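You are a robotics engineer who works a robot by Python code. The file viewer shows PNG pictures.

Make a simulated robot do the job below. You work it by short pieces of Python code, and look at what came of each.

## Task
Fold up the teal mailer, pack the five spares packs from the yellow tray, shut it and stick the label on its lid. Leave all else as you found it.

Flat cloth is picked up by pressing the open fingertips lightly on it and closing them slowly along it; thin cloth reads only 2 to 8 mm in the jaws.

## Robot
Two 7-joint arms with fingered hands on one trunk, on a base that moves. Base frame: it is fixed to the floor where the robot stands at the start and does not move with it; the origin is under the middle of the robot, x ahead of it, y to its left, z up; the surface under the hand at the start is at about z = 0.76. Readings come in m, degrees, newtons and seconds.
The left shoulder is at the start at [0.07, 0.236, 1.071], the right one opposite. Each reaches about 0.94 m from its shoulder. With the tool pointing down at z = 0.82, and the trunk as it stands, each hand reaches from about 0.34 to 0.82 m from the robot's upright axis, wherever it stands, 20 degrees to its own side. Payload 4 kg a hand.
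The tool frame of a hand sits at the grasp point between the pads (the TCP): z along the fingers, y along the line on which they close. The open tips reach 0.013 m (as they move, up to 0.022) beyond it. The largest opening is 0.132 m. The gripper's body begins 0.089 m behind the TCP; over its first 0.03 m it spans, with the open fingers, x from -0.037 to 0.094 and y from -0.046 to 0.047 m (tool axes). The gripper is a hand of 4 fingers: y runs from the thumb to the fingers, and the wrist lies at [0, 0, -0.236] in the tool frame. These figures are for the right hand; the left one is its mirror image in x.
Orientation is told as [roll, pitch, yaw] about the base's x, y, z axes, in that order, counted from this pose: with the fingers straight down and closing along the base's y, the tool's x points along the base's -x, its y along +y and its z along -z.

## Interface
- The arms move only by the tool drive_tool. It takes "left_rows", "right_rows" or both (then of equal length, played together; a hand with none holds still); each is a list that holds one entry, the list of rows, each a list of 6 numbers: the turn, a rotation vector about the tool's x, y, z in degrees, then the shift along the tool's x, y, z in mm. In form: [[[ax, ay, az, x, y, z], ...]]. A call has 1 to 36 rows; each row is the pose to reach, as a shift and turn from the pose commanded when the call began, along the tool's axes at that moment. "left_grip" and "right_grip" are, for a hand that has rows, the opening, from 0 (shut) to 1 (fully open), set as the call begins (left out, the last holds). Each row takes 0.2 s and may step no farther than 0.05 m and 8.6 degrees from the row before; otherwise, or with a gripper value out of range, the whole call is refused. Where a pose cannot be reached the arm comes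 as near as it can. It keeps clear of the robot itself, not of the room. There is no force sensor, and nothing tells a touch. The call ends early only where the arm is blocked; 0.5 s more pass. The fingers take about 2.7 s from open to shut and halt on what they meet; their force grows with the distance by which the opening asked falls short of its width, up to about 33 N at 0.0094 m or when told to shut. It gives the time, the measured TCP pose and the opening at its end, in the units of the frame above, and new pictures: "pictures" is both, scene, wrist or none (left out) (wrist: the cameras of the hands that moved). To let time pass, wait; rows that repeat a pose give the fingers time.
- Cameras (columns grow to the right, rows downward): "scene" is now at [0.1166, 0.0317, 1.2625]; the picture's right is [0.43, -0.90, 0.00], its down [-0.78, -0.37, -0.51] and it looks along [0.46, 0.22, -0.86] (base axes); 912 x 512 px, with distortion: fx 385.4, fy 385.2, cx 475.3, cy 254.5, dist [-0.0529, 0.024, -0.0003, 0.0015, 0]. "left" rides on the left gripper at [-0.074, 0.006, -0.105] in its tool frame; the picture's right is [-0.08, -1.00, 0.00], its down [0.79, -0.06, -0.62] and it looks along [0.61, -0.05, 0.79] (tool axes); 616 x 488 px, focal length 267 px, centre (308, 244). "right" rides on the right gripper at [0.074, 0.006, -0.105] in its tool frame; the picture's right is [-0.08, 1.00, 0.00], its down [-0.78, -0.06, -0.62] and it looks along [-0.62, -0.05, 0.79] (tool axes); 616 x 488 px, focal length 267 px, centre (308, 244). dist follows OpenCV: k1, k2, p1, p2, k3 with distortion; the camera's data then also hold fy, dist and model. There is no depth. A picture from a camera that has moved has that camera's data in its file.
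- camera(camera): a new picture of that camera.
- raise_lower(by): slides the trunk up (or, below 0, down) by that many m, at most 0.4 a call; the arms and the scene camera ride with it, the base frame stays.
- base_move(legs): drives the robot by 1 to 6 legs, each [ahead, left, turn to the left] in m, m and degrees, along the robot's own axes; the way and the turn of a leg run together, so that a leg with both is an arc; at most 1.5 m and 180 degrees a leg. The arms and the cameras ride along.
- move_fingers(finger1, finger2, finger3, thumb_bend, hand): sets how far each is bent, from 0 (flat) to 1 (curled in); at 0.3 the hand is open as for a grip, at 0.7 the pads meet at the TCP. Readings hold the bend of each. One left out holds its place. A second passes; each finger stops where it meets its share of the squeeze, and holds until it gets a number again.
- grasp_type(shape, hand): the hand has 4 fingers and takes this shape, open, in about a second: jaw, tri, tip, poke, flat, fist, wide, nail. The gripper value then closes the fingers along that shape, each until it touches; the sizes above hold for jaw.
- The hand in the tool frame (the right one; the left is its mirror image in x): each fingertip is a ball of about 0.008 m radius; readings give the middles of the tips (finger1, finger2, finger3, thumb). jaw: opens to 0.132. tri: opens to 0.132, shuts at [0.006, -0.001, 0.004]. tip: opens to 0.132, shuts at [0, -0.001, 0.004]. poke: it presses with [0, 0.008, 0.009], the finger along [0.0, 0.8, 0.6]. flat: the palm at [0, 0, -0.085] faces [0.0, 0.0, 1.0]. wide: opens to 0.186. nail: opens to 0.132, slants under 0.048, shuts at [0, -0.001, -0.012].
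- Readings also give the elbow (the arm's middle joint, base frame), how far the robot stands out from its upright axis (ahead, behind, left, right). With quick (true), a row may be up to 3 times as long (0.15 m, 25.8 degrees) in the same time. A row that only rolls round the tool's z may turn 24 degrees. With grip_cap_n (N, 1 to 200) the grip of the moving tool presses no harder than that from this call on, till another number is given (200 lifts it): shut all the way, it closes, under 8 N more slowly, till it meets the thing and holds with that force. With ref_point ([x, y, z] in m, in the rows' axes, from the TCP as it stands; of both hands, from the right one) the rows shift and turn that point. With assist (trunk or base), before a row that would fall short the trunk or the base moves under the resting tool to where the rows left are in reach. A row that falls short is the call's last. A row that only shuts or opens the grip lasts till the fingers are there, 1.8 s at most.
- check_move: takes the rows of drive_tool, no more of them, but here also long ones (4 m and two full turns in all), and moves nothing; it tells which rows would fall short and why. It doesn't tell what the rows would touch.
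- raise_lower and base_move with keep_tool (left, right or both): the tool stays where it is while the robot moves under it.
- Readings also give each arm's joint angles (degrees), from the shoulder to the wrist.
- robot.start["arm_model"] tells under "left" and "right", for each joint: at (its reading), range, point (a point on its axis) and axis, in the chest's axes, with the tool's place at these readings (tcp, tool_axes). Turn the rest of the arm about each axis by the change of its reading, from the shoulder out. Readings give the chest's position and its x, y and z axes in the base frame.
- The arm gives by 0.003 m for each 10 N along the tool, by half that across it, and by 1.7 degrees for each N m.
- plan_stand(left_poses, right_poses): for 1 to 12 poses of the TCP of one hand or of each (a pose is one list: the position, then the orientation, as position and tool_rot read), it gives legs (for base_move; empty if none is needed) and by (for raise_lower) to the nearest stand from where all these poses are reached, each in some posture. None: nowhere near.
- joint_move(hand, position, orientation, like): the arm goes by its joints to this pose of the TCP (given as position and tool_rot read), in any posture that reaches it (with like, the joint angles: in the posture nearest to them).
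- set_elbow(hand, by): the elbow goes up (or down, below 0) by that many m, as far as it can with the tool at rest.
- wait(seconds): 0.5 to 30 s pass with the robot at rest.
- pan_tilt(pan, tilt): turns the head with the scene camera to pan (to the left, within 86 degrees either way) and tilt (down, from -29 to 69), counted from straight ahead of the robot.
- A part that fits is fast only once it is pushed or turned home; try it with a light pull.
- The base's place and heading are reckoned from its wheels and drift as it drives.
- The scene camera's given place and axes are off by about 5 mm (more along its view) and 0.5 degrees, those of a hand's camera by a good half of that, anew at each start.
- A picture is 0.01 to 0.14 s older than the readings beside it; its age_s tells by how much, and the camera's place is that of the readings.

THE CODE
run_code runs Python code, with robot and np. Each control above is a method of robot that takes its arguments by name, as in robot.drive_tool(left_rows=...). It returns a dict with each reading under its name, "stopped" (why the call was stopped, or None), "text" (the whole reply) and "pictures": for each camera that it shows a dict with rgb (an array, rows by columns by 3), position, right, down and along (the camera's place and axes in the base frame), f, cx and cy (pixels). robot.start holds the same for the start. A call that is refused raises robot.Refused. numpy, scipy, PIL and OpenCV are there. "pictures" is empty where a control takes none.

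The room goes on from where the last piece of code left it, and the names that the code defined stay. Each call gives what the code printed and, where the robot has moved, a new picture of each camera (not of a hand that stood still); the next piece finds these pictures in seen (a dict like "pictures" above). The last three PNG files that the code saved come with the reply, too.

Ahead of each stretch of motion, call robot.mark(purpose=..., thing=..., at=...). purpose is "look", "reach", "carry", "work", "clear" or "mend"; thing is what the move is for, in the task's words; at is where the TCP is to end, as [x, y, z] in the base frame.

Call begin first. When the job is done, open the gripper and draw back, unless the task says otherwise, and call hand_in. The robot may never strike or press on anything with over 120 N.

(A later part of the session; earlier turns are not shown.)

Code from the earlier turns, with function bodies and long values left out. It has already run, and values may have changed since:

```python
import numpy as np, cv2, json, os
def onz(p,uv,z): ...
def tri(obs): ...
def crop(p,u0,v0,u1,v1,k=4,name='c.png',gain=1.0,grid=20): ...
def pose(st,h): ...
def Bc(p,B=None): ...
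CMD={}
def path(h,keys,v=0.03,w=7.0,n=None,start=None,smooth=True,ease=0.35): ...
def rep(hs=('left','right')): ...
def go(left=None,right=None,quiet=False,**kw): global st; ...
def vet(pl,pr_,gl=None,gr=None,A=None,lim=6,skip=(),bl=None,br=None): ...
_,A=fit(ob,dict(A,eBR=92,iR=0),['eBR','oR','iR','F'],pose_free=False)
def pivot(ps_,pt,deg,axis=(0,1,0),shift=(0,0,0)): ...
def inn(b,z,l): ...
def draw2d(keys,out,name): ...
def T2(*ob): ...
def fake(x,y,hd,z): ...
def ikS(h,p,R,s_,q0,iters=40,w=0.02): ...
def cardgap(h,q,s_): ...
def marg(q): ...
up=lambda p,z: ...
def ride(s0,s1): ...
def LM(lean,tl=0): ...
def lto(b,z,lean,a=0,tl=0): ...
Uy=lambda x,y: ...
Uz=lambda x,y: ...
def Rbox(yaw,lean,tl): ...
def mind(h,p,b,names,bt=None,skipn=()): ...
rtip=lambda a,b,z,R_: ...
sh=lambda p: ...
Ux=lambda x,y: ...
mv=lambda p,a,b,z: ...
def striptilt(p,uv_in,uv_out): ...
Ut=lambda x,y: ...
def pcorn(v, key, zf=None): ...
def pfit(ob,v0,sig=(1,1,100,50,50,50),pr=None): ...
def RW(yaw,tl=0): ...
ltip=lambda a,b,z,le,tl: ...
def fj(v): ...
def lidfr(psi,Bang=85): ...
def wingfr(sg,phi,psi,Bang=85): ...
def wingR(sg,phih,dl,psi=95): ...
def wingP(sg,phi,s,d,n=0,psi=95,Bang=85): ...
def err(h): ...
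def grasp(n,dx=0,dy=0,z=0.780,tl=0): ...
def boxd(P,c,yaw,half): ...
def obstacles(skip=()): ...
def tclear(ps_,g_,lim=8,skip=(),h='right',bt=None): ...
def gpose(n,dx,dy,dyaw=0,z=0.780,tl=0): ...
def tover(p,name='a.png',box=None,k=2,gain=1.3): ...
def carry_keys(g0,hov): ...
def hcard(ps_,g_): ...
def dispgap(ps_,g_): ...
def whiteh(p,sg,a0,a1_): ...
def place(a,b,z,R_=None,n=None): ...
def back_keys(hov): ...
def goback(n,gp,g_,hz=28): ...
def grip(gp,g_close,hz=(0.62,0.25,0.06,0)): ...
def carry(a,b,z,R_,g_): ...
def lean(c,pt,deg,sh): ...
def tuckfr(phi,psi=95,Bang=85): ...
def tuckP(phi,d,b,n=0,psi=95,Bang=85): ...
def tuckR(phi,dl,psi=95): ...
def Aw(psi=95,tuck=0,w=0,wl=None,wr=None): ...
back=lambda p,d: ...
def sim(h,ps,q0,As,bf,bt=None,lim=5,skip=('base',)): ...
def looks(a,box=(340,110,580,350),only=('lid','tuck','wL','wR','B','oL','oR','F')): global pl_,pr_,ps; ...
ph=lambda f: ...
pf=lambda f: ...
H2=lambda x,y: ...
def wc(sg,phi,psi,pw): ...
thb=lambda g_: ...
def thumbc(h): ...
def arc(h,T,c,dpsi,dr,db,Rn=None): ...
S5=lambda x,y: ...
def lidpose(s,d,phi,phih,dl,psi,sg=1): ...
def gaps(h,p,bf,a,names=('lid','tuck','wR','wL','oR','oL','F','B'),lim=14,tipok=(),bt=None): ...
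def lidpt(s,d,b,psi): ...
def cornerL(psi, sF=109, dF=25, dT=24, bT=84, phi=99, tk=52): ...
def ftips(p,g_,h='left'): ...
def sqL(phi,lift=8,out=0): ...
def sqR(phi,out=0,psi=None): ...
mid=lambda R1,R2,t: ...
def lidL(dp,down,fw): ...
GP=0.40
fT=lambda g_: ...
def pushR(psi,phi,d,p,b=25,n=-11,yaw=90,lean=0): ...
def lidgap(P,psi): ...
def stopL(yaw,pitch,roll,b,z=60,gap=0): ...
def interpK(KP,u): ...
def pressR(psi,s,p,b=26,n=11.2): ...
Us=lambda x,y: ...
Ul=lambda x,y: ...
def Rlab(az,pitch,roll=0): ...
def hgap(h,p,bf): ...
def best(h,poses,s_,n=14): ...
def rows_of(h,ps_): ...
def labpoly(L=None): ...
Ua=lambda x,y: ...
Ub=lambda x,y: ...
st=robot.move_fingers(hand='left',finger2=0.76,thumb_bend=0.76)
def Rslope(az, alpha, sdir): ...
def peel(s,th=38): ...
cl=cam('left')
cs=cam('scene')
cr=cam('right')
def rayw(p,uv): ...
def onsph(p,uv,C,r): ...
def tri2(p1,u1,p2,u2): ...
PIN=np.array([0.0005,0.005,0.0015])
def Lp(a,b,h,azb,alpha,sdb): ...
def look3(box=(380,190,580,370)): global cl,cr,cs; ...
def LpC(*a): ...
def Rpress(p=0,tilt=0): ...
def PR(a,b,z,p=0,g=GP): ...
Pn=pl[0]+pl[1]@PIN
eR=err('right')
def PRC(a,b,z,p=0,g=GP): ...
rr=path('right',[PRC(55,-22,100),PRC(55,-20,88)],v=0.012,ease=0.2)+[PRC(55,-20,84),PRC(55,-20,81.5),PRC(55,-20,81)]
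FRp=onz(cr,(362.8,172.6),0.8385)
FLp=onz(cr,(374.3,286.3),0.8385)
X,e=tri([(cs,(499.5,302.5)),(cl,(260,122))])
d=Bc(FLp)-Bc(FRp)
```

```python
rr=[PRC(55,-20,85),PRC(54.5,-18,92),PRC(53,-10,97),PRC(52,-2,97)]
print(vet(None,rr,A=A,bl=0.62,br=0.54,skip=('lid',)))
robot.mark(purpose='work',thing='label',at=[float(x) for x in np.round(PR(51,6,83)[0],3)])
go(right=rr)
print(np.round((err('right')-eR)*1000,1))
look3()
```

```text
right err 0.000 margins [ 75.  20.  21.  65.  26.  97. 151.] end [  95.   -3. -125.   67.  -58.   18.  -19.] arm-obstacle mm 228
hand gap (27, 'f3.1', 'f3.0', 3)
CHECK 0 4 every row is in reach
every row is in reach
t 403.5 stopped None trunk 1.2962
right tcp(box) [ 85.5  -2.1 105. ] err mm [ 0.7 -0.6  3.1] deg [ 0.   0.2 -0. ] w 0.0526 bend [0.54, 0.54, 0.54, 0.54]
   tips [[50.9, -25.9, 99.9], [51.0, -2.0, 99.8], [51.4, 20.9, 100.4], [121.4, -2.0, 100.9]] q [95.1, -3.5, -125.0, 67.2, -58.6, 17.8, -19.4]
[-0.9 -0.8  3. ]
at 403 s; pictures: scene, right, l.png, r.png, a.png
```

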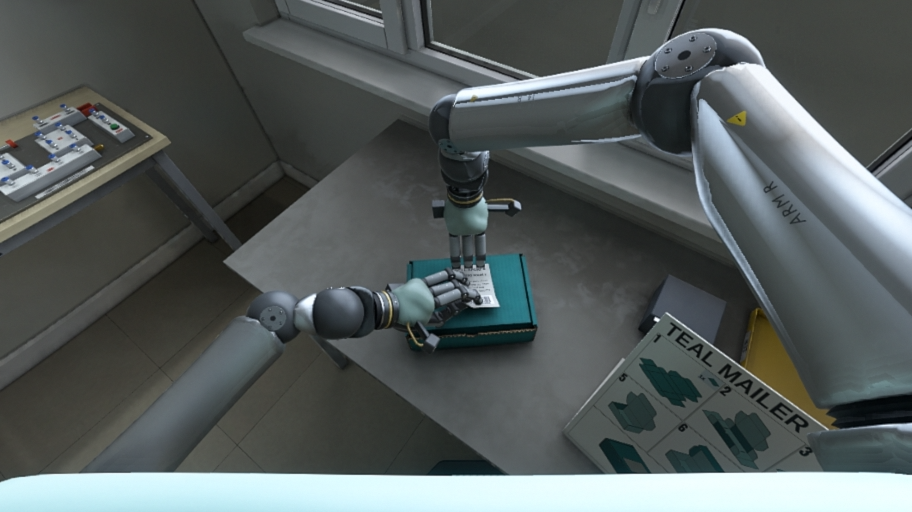

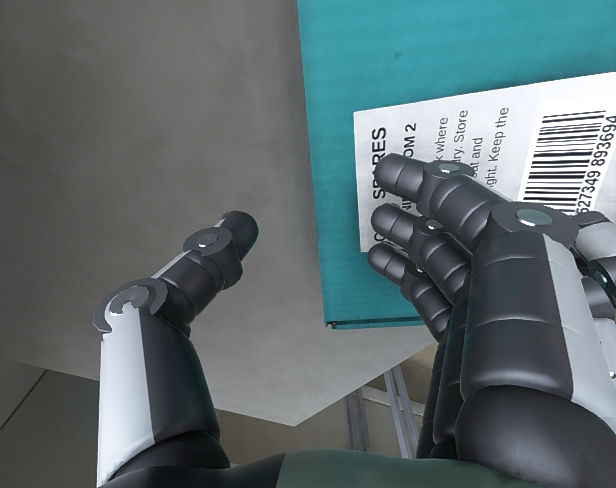

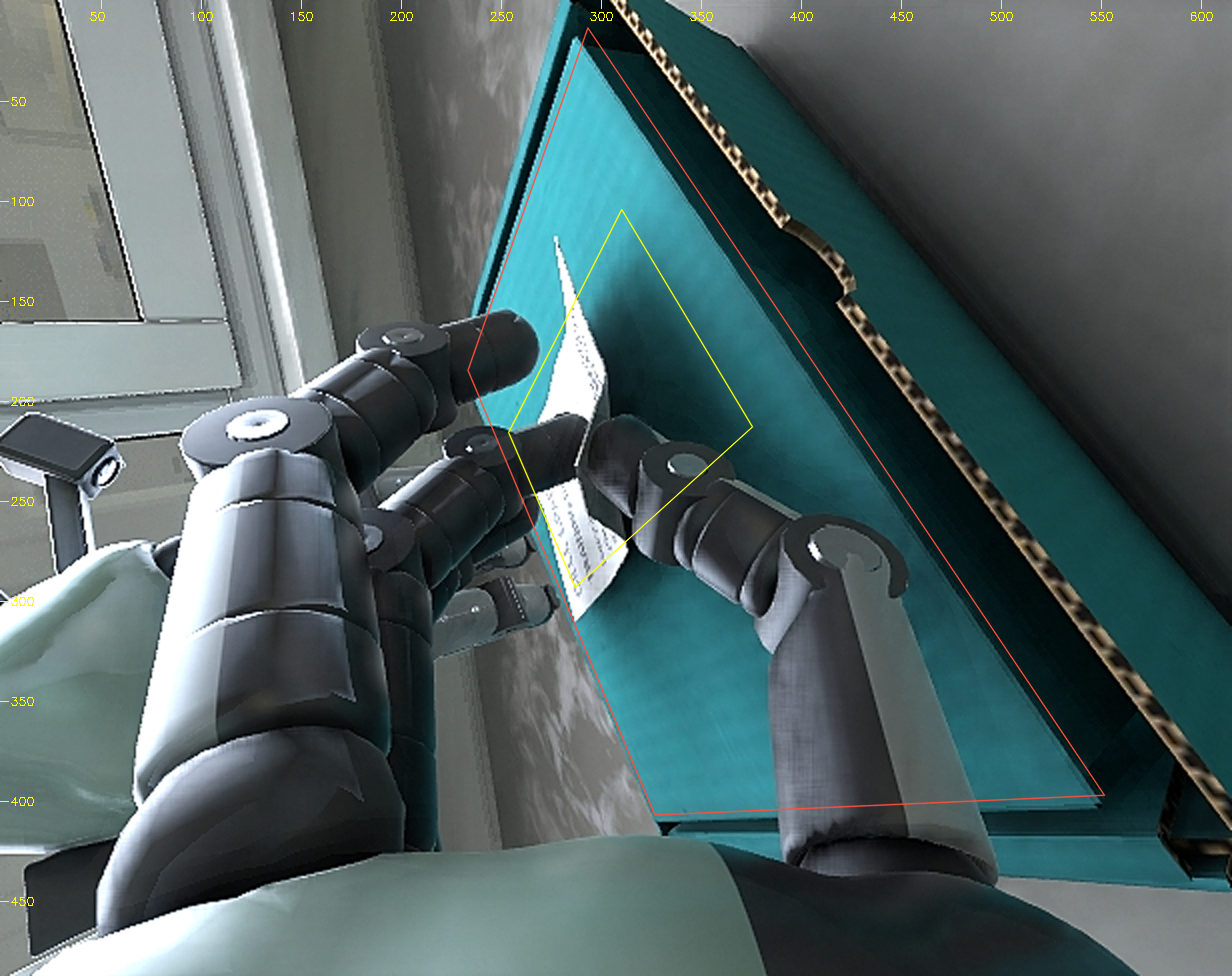

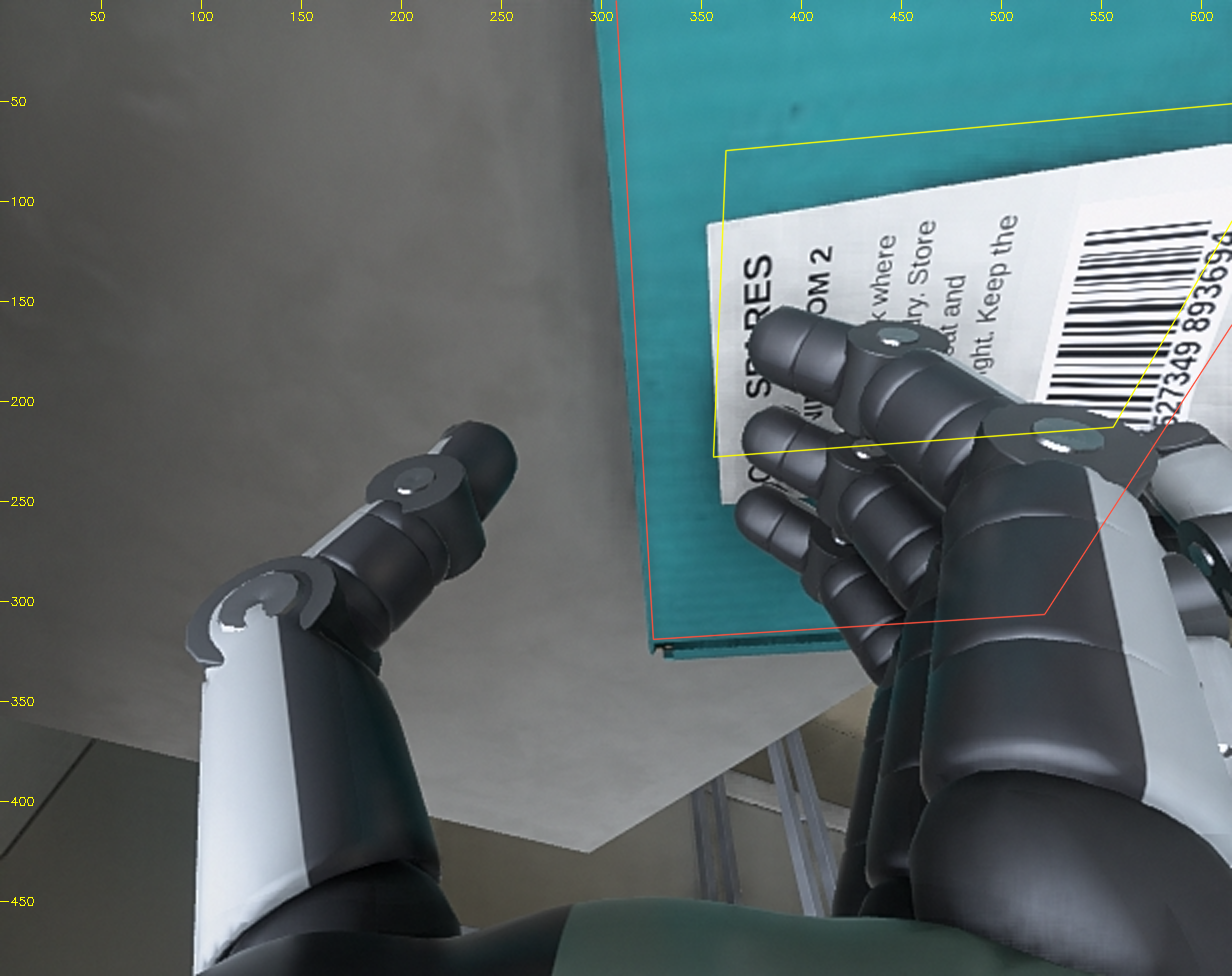

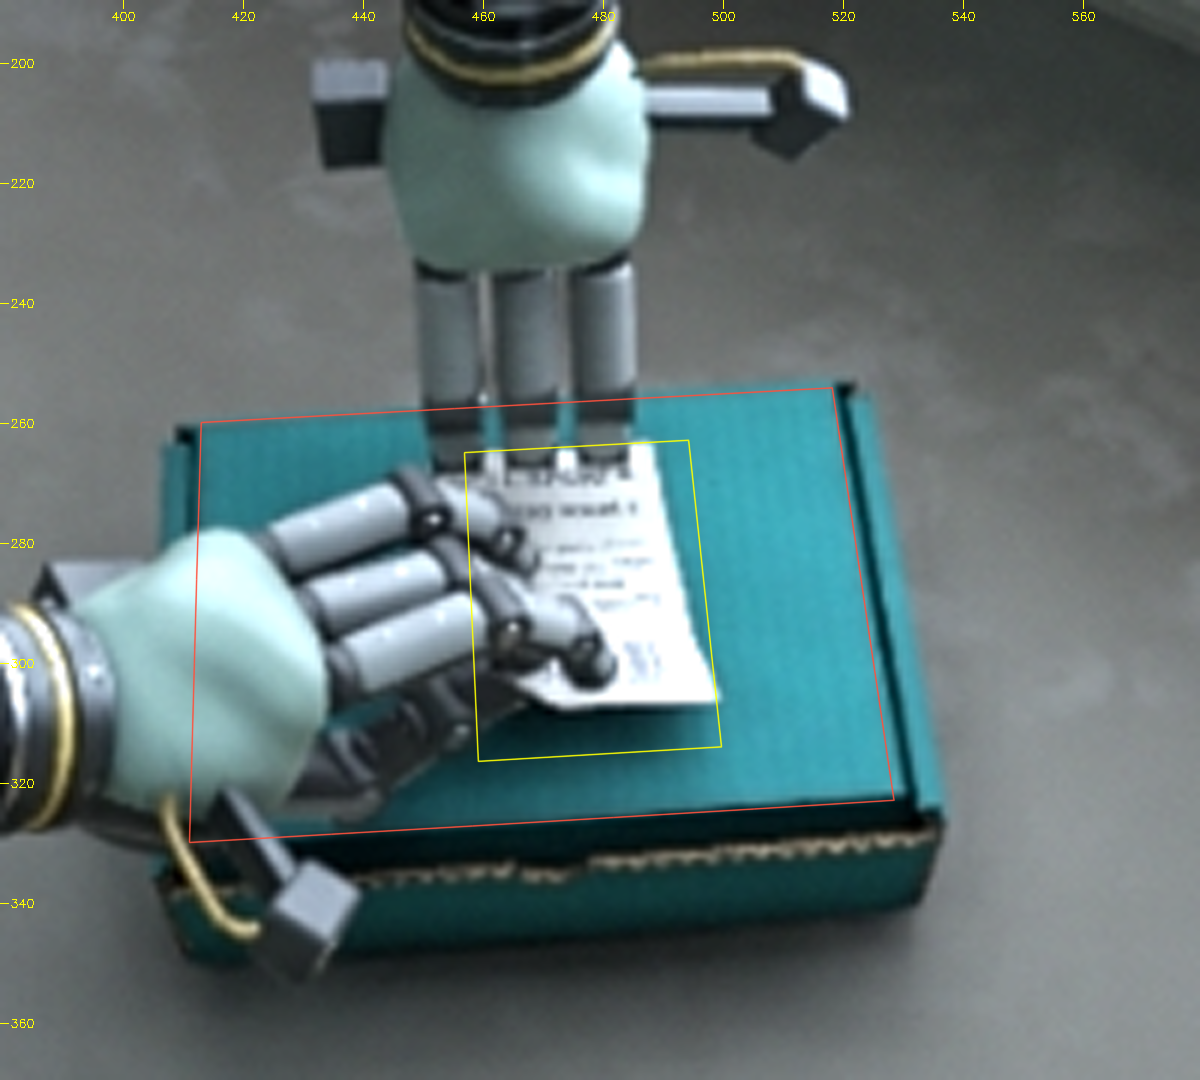

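```python
print('FR now',np.round(Bc(onz(cr,(353,112)),0.838),1) if False else np.round(Bc(onz(cr,(353,112),0.838)),1))
X,e=tri([(cr,(360.7,251.7)),(cl,(287.7,310.5))]); print('FL',np.round(Bc(X),1),e)
c0=CMD['left']; pn=c0[0]+c0[1]@PIN
k=pivot(c0,pn,-8,axis=(0,0,1),shift=(3,0,0))
print(gaps('left',(k[0]+err('left'),k[1]),0.68,A,lim=20,bt=0.73))
eR=err('right')
rl=path('left',[k],n=5,ease=0.7); rr=path('right',[PRC(54,-18,98)],n=5,ease=0.7)
print(vet(rl,rr,A=A,bl=0.62,br=0.54,skip=('lid','tuck')))
robot.mark(purpose='carry',thing='label',at=[float(x) for x in np.round(k[0]+err('left'),3)])
go(left=rl,right=rr)
pl=pose(st,'left'); Pn=pl[0]+pl[1]@PIN; print('pinch',np.round(Bc(Pn),1))
look3()
```

```text
FR now [ 66. -43.  75.]
FL [60.5 32.4 82.4] [array([-0.1,  0.4]), array([ 0.1, -0.3])]
{'lid': ('th.1', 6.2), 'tuck': ('th.0', 15.3)}
left err 0.000 margins [ 70.  59. 118.  29.  30.  96. 128.] end [  9.  36. -29. 110. -54. -13.  43.] arm-obstacle mm 384
right err 0.000 margins [ 75.  20.  21.  65.  26.  97. 151.] end [  95.   -1. -126.   68.  -58.   17.  -21.] arm-obstacle mm 232
hand gap (26, 'f3.1', 'f3.0', 2)
CHECK 5 5 every row is in reach
every row is in reach
t 405.0 stopped None trunk 1.2962
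left tcp(box) [-35.6  13.5 102.8] err mm [ 1.2 -0.6 -1.3] deg [0.  0.1 0.2] w 0.0217 bend [0.58, 0.68, 0.58, 0.73]
   tips [[-48.7, -11.0, 124.9], [-30.7, 5.9, 110.9], [-5.1, 2.7, 120.0], [-35.9, 14.0, 101.3]] q [9.2, 36.1, -28.9, 110.4, -54.1, -12.9, 43.1]
right tcp(box) [ 88.3 -16.1 101. ] err mm [0.2 1.2 1.1] deg [-0.1  0.2  0.1] w 0.0526 bend [0.54, 0.54, 0.54, 0.54]
   tips [[53.8, -40.0, 96.0], [53.8, -16.1, 95.8], [54.2, 6.8, 96.4], [124.2, -16.0, 96.9]] q [95.0, -1.8, -125.4, 68.0, -58.1, 17.4, -20.4]
pinch [-33.4  10.  106. ]
at 405 s; pictures: scene, right, left, l.png, r.png, a.png
```

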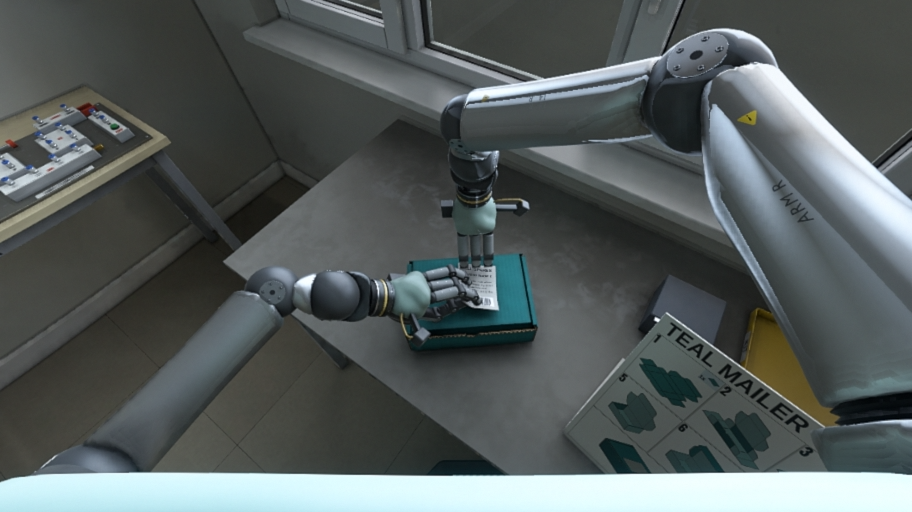

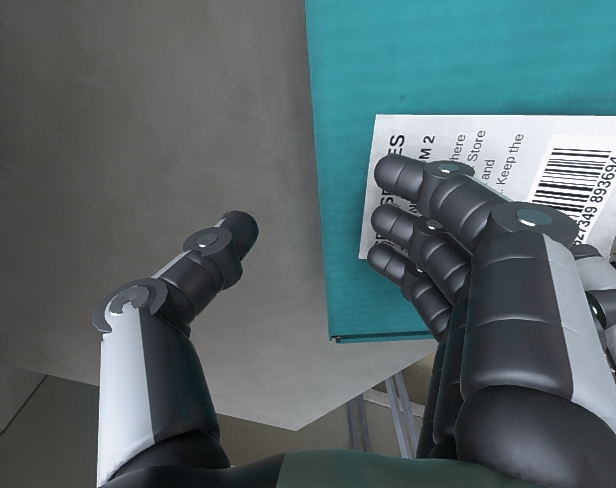

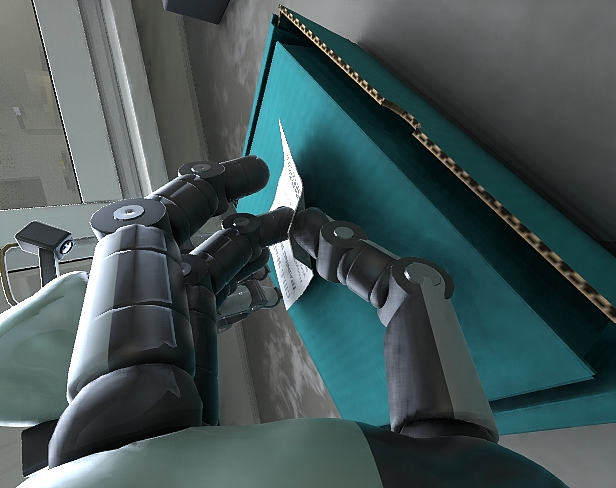

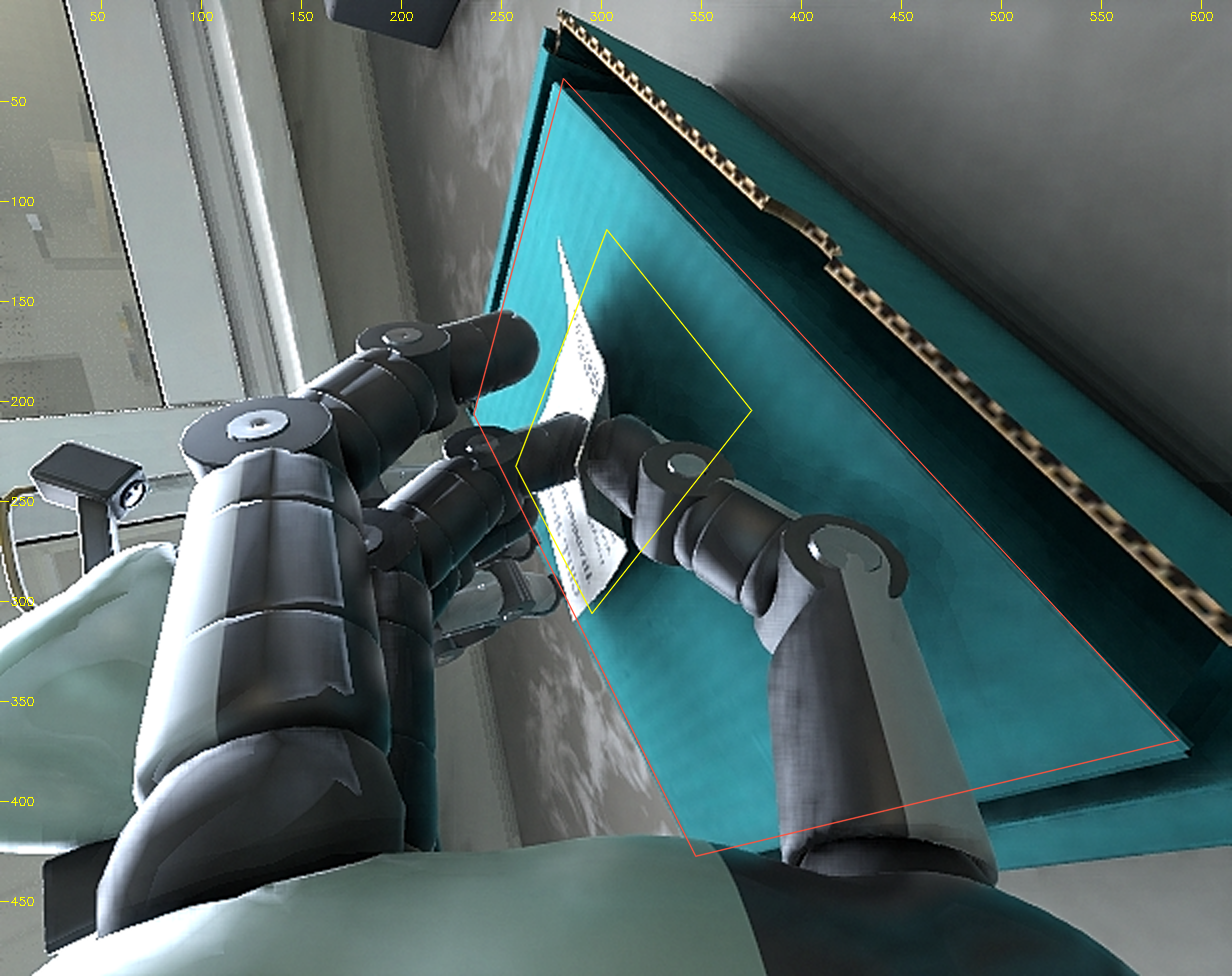

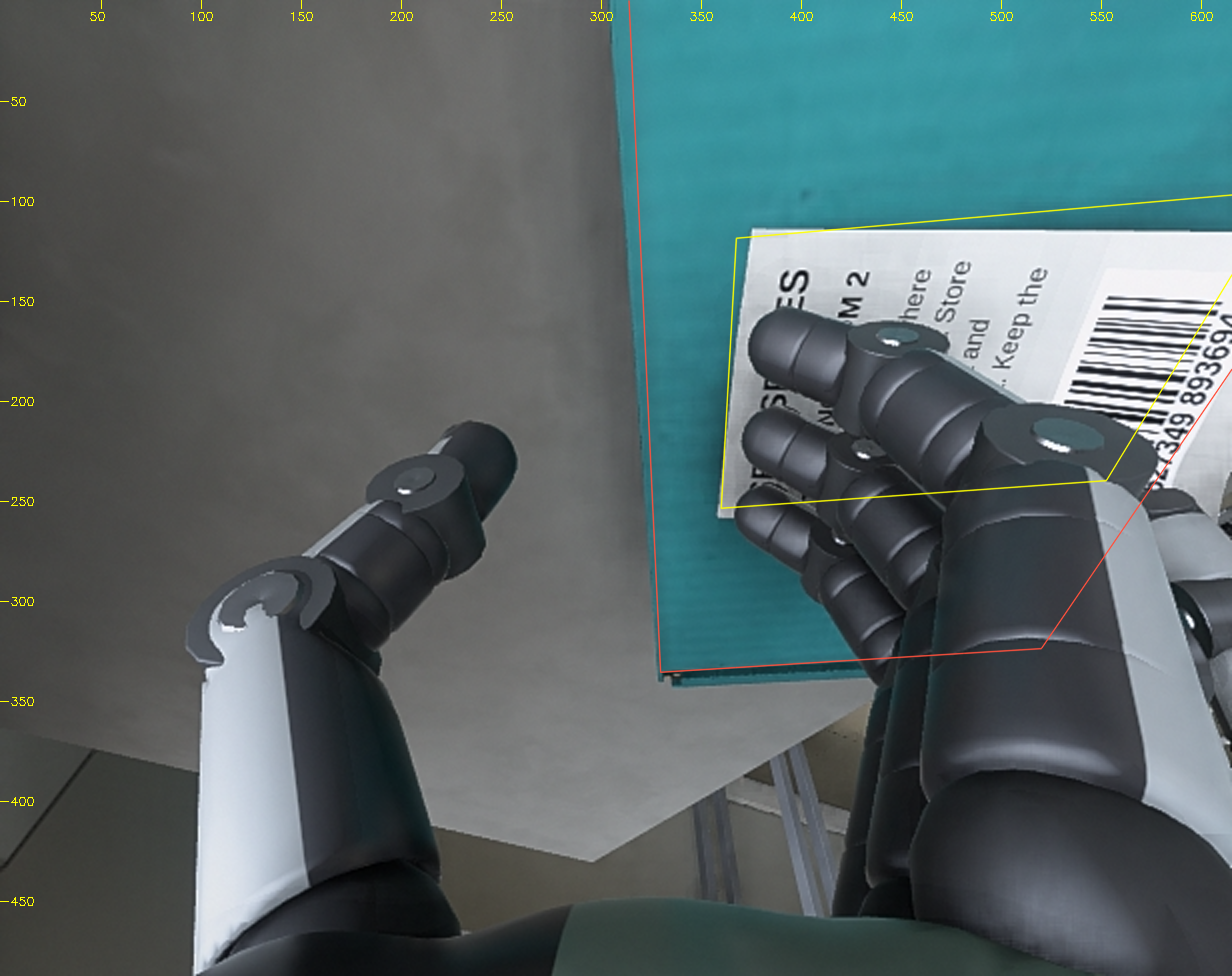

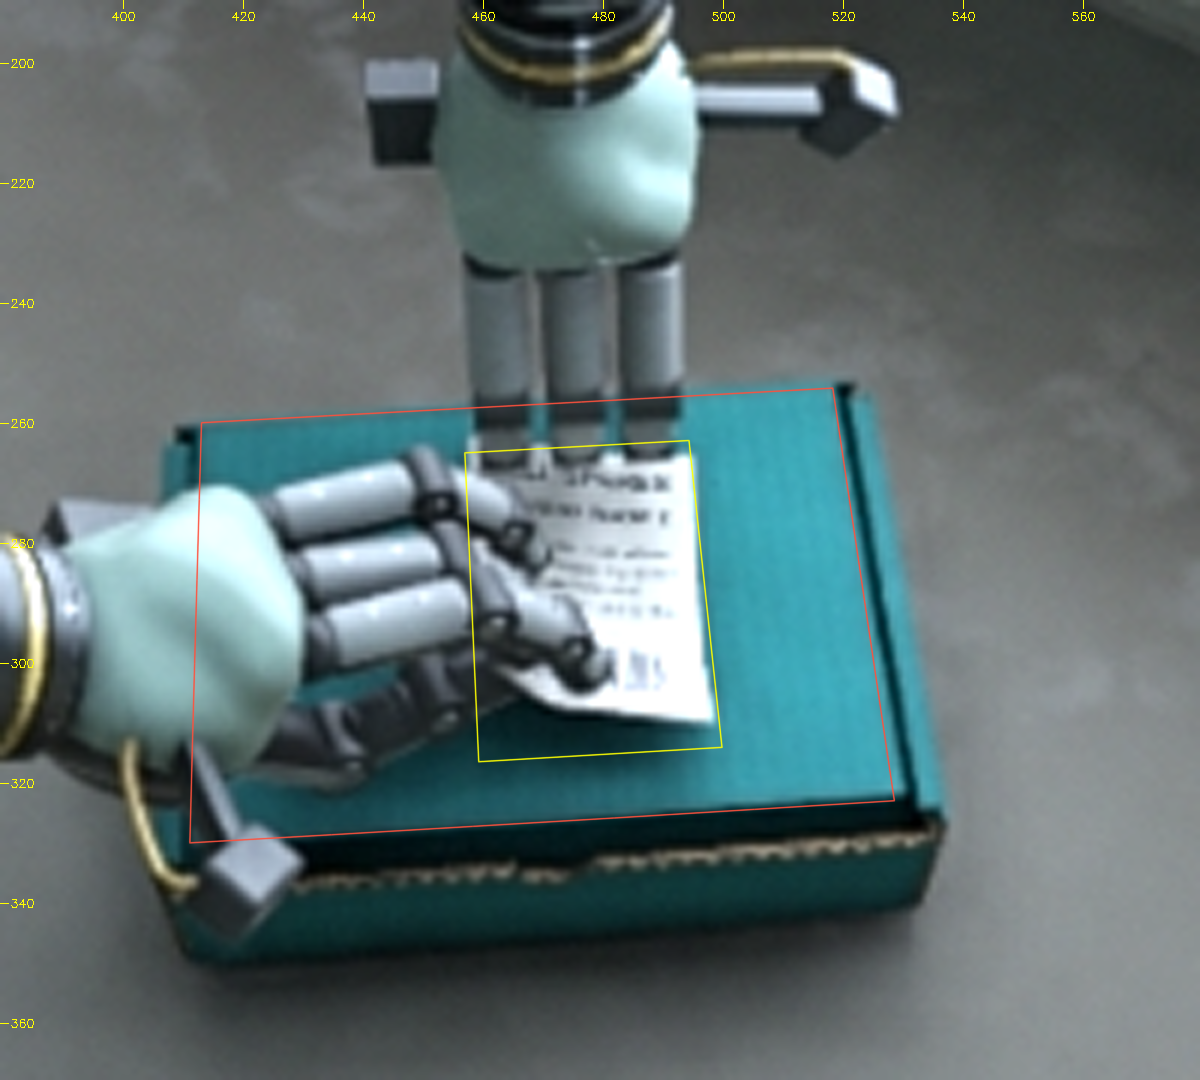

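```python
eR=err('right')
rr=[PRC(54,-18,91),PRC(54,-19,86),PRC(54,-19,82.5),PRC(54,-19,79.5),PRC(54,-19,78),PRC(54,-19,78)]
robot.mark(purpose='work',thing='label',at=[float(x) for x in np.round(PR(54,-19,82)[0],3)])
go(right=rr)
print(st['right_fingertips'],st['right_bend'],np.round((err('right')-eR)*1000,1))
look3()
```

```text
t 406.2 stopped None trunk 1.2964
right tcp(box) [ 88.8 -19.   86.9] err mm [0.2 1.3 5. ] deg [-0.1  0.4 -0. ] w 0.0525 bend [0.55, 0.54, 0.55, 0.54]
   tips [[55.6, -42.4, 82.2], [54.2, -18.9, 81.8], [54.6, 4.0, 82.4], [124.6, -18.9, 82.6]] q [93.4, -2.2, -126.2, 66.1, -57.3, 17.4, -21.3]
[[0.0234, 0.0331, 0.005], [-0.0001, 0.0345, 0.0053], [-0.023, 0.0341, 0.0047], [-0.0001, -0.0359, 0.004]] [0.55, 0.54, 0.55, 0.54] [-0.  -0.   3.9]
at 406 s; pictures: scene, right, l.png, r.png, a.png
```

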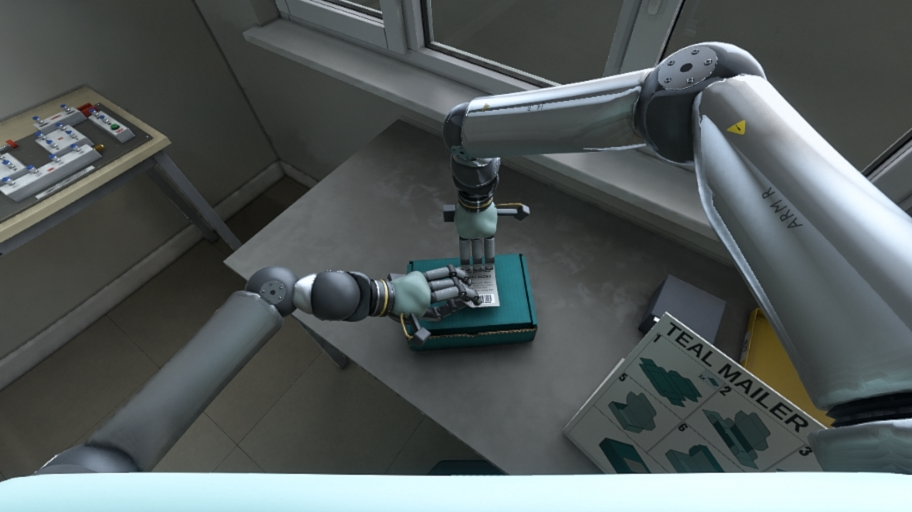

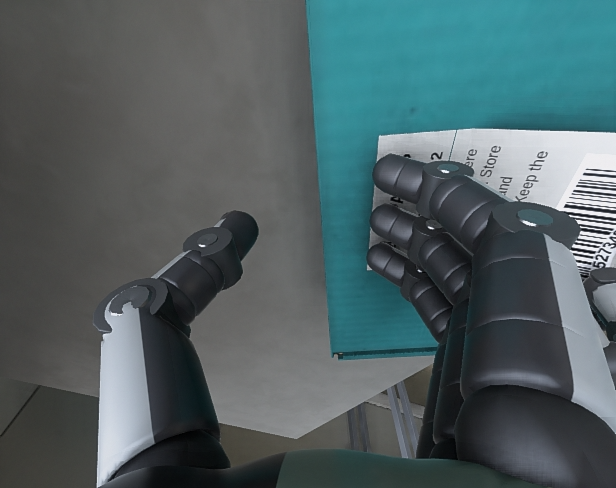

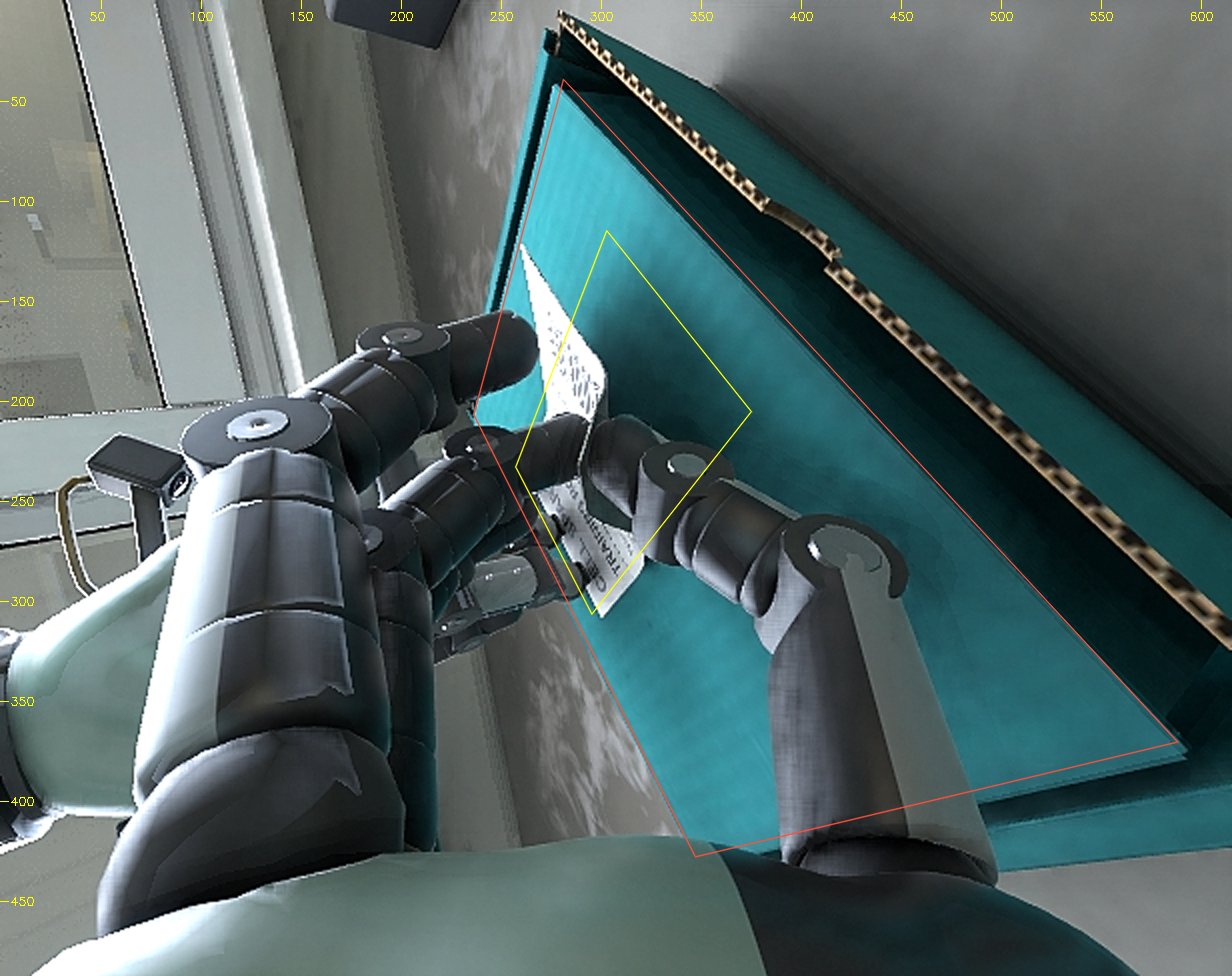

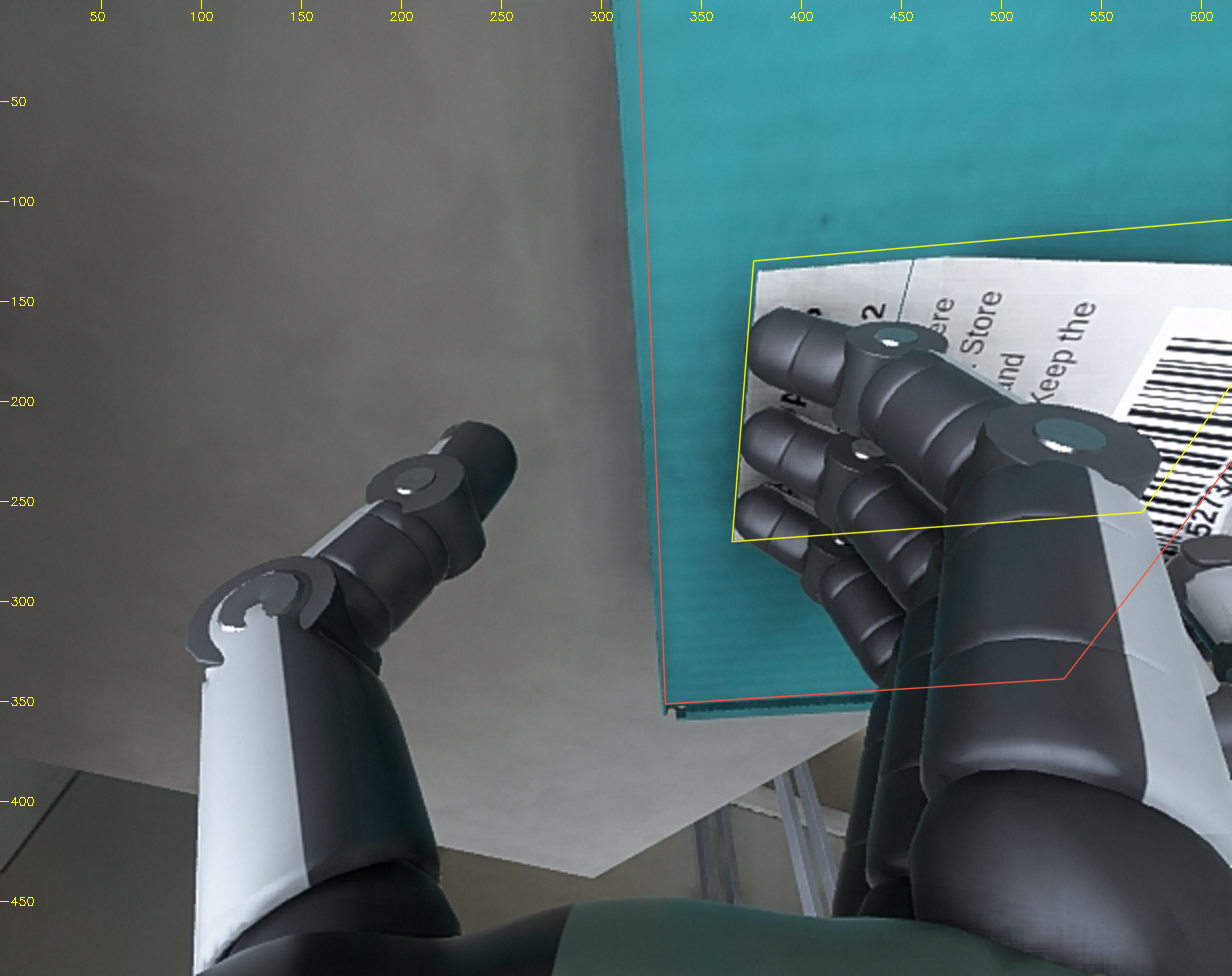

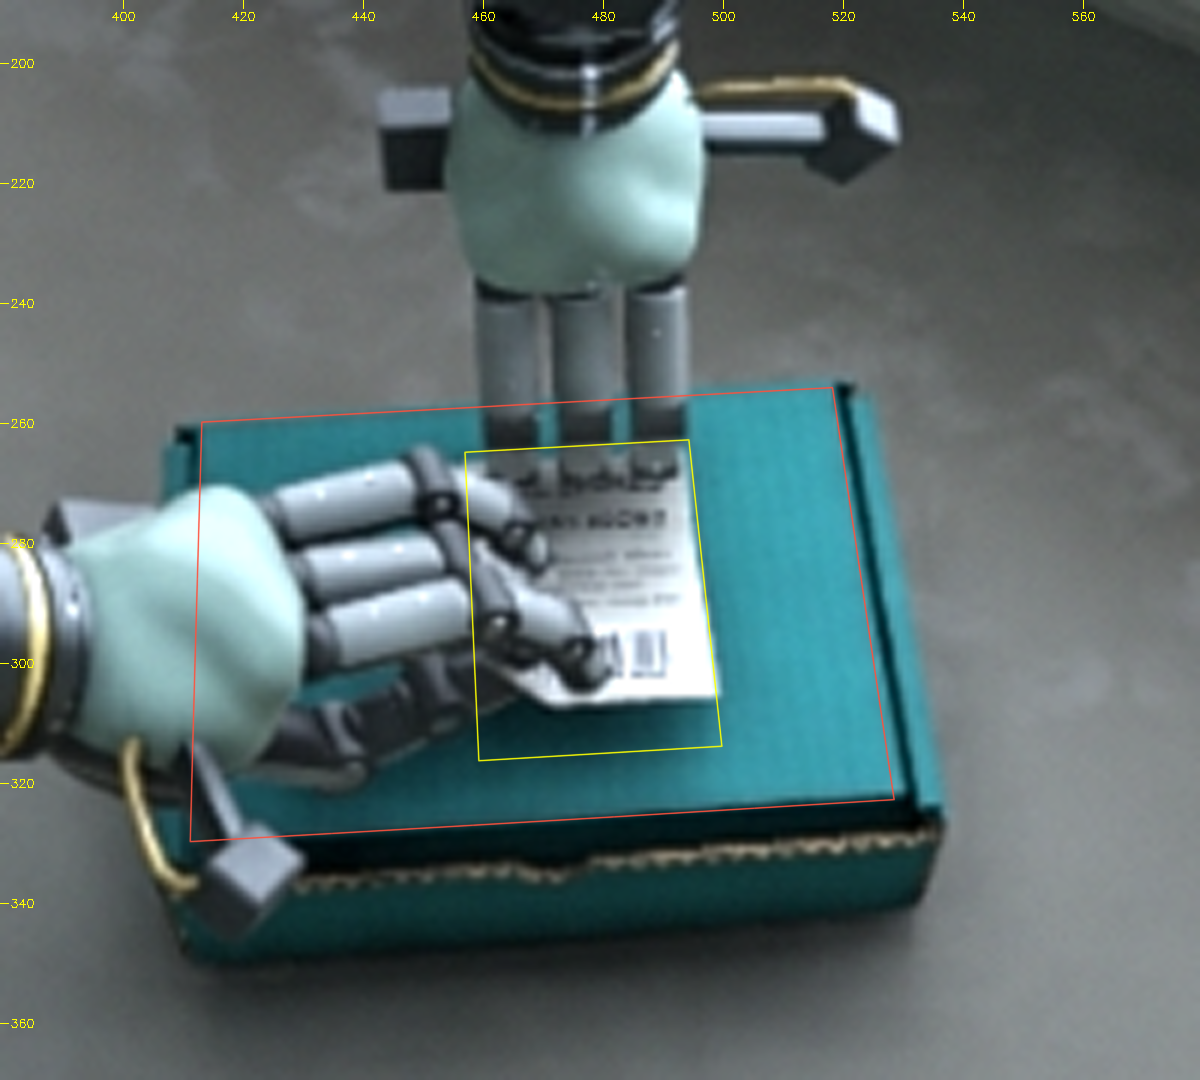

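```python
crop(cr,360,110,560,230,6,'r.png',1.0); crop(cl,250,200,360,330,8,'l.png',1.0)
for uv in ((379,135),(456,129.5),(448,160),(472,128.3)): print(uv,np.round(Bc(onz(cr,uv,0.8375)),1))
```

```text
(379, 135) [ 61.1 -54.4  74.5]
(456, 129.5) [ 30.7 -54.2  74.5]
(448, 160) [ 30.8 -41.8  74.5]
(472, 128.3) [ 24.4 -54.1  74.5]
at 406 s; pictures: r.png, l.png
```

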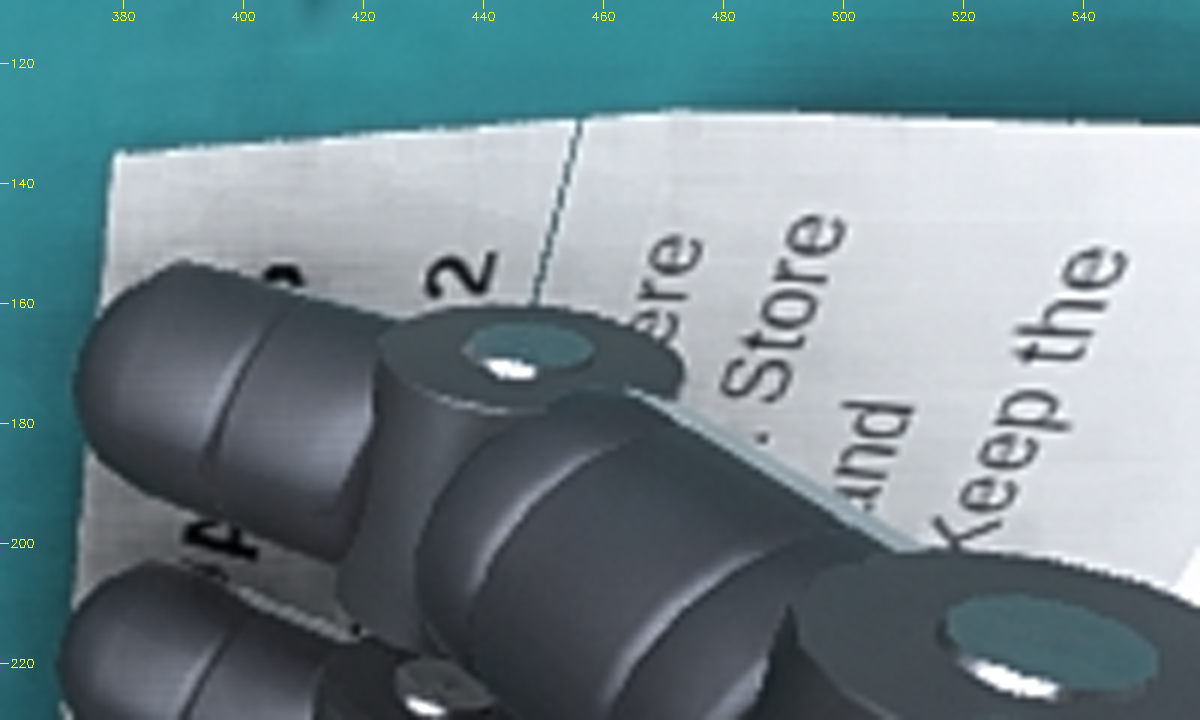

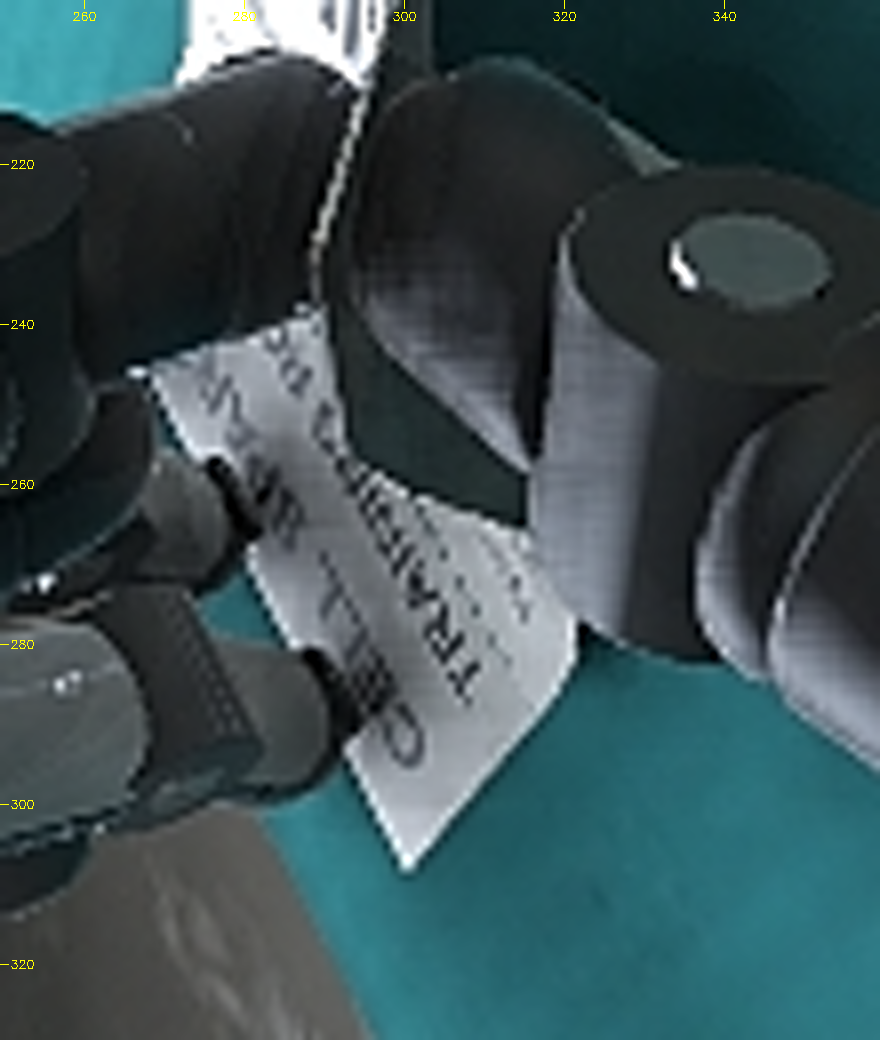

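```python
c0=CMD['left']; eL=err('left')
k1=mv(c0,-12,20,3); k2=mv(c0,-24,48,16); k3=mv(c0,-34,100,55); k4=mv(c0,-36,150,95)
rl=path('left',[k1,k2,k3,k4],v=0.02,ease=0.7)
for p in rl[:8]: print(np.round(Bc(p[0]+eL+p[1]@PIN)),gaps('left',(p[0]+eL,p[1]),0.55,A,lim=20,bt=0.76))
print(vet(rl,None,A=A,bl=0.55,br=0.54,skip=('lid','tuck')))
```

```text
[-37.  15. 106.] {'lid': ('th.1', 9.8), 'tuck': ('th.0', 15.0)}
[-43.  24. 108.] {'lid': ('th.1', 11.3), 'tuck': ('th.0', 14.7), 'F': ('th.0', 19.3)}
[-49.  36. 111.] {'lid': ('th.1', 14.4), 'tuck': ('th.1', 16.8), 'F': ('th.0', 18.2)}
[-55.  50. 117.] {}
[-60.  65. 126.] {}
[-63.  80. 137.] {}
[-66.  95. 149.] {}
[-68. 110. 161.] {}
left err 0.000 margins [ 57.  60. 118.  18.  29. 103. 117.] end [ -9.  62.  -3. 126. -54.   9.  55.] arm-obstacle mm 401
hand gap (29, 'f3.2', 'f3.0', 0)
CHECK 13 0 every row is in reach
every row is in reach
at 406 s; pictures: scene
```

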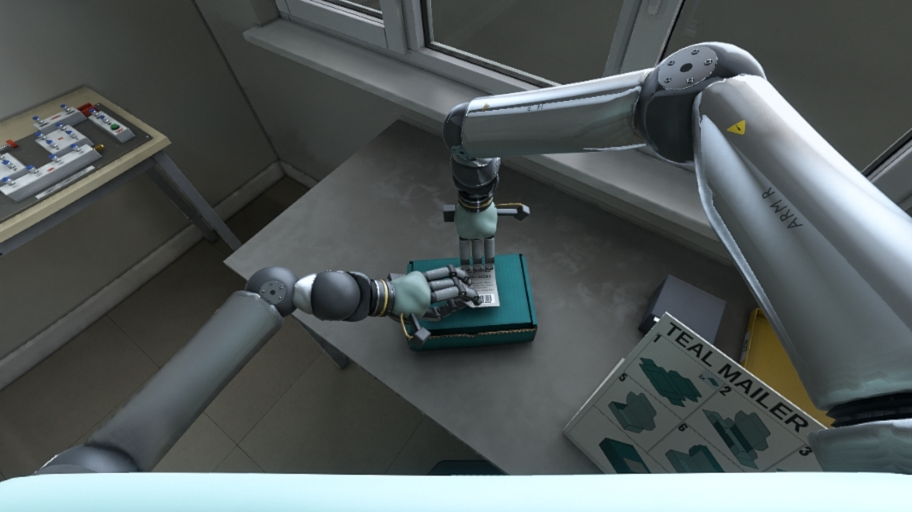

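```python
k4=pivot(c0,c0[0],14,axis=(0,0,1),shift=(-34,128,92)); k3=pivot(c0,c0[0],6,axis=(0,0,1),shift=(-32,90,50))
rl=path('left',[k1,k2,k3,k4],v=0.02,ease=0.7)
print(vet(rl,None,A=A,bl=0.55,br=0.54,skip=('lid','tuck')))
robot.mark(purpose='clear',thing='label',at=[float(x) for x in np.round(k4[0]+eL,3)])
st=robot.move_fingers(hand='left',finger2=0.56)
rep(['left']); print(st['left_fingertips'],st['left_bend'])
look3()
```

```text
left err 0.000 margins [ 49.  60. 118.   9.  30. 103. 110.] end [-17.  58.  -2. 135. -45.  -8.  62.] arm-obstacle mm 401
hand gap (29, 'f3.2', 'f3.0', 0)
CHECK 12 0 every row is in reach
every row is in reach
t 407.3 stopped None trunk 1.2963
left tcp(box) [-35.8  13.4 102.9] err mm [ 1.  -0.7 -1.2] deg [0.  0.1 0.2] w 0.0219 bend [0.58, 0.58, 0.58, 0.73]
   tips [[-48.9, -11.1, 125.0], [-26.5, -3.1, 124.9], [-5.3, 2.6, 120.1], [-36.1, 13.9, 101.4]] q [9.2, 36.0, -29.0, 110.3, -54.1, -12.9, 43.1]
[[-0.0232, 0.0265, 0.0049], [0.0004, 0.0289, 0.0029], [0.0227, 0.0283, 0.0051], [0.0001, -0.0016, 0.0004]] [0.58, 0.58, 0.58, 0.73]
at 407 s; pictures: scene, l.png, r.png, a.png
```

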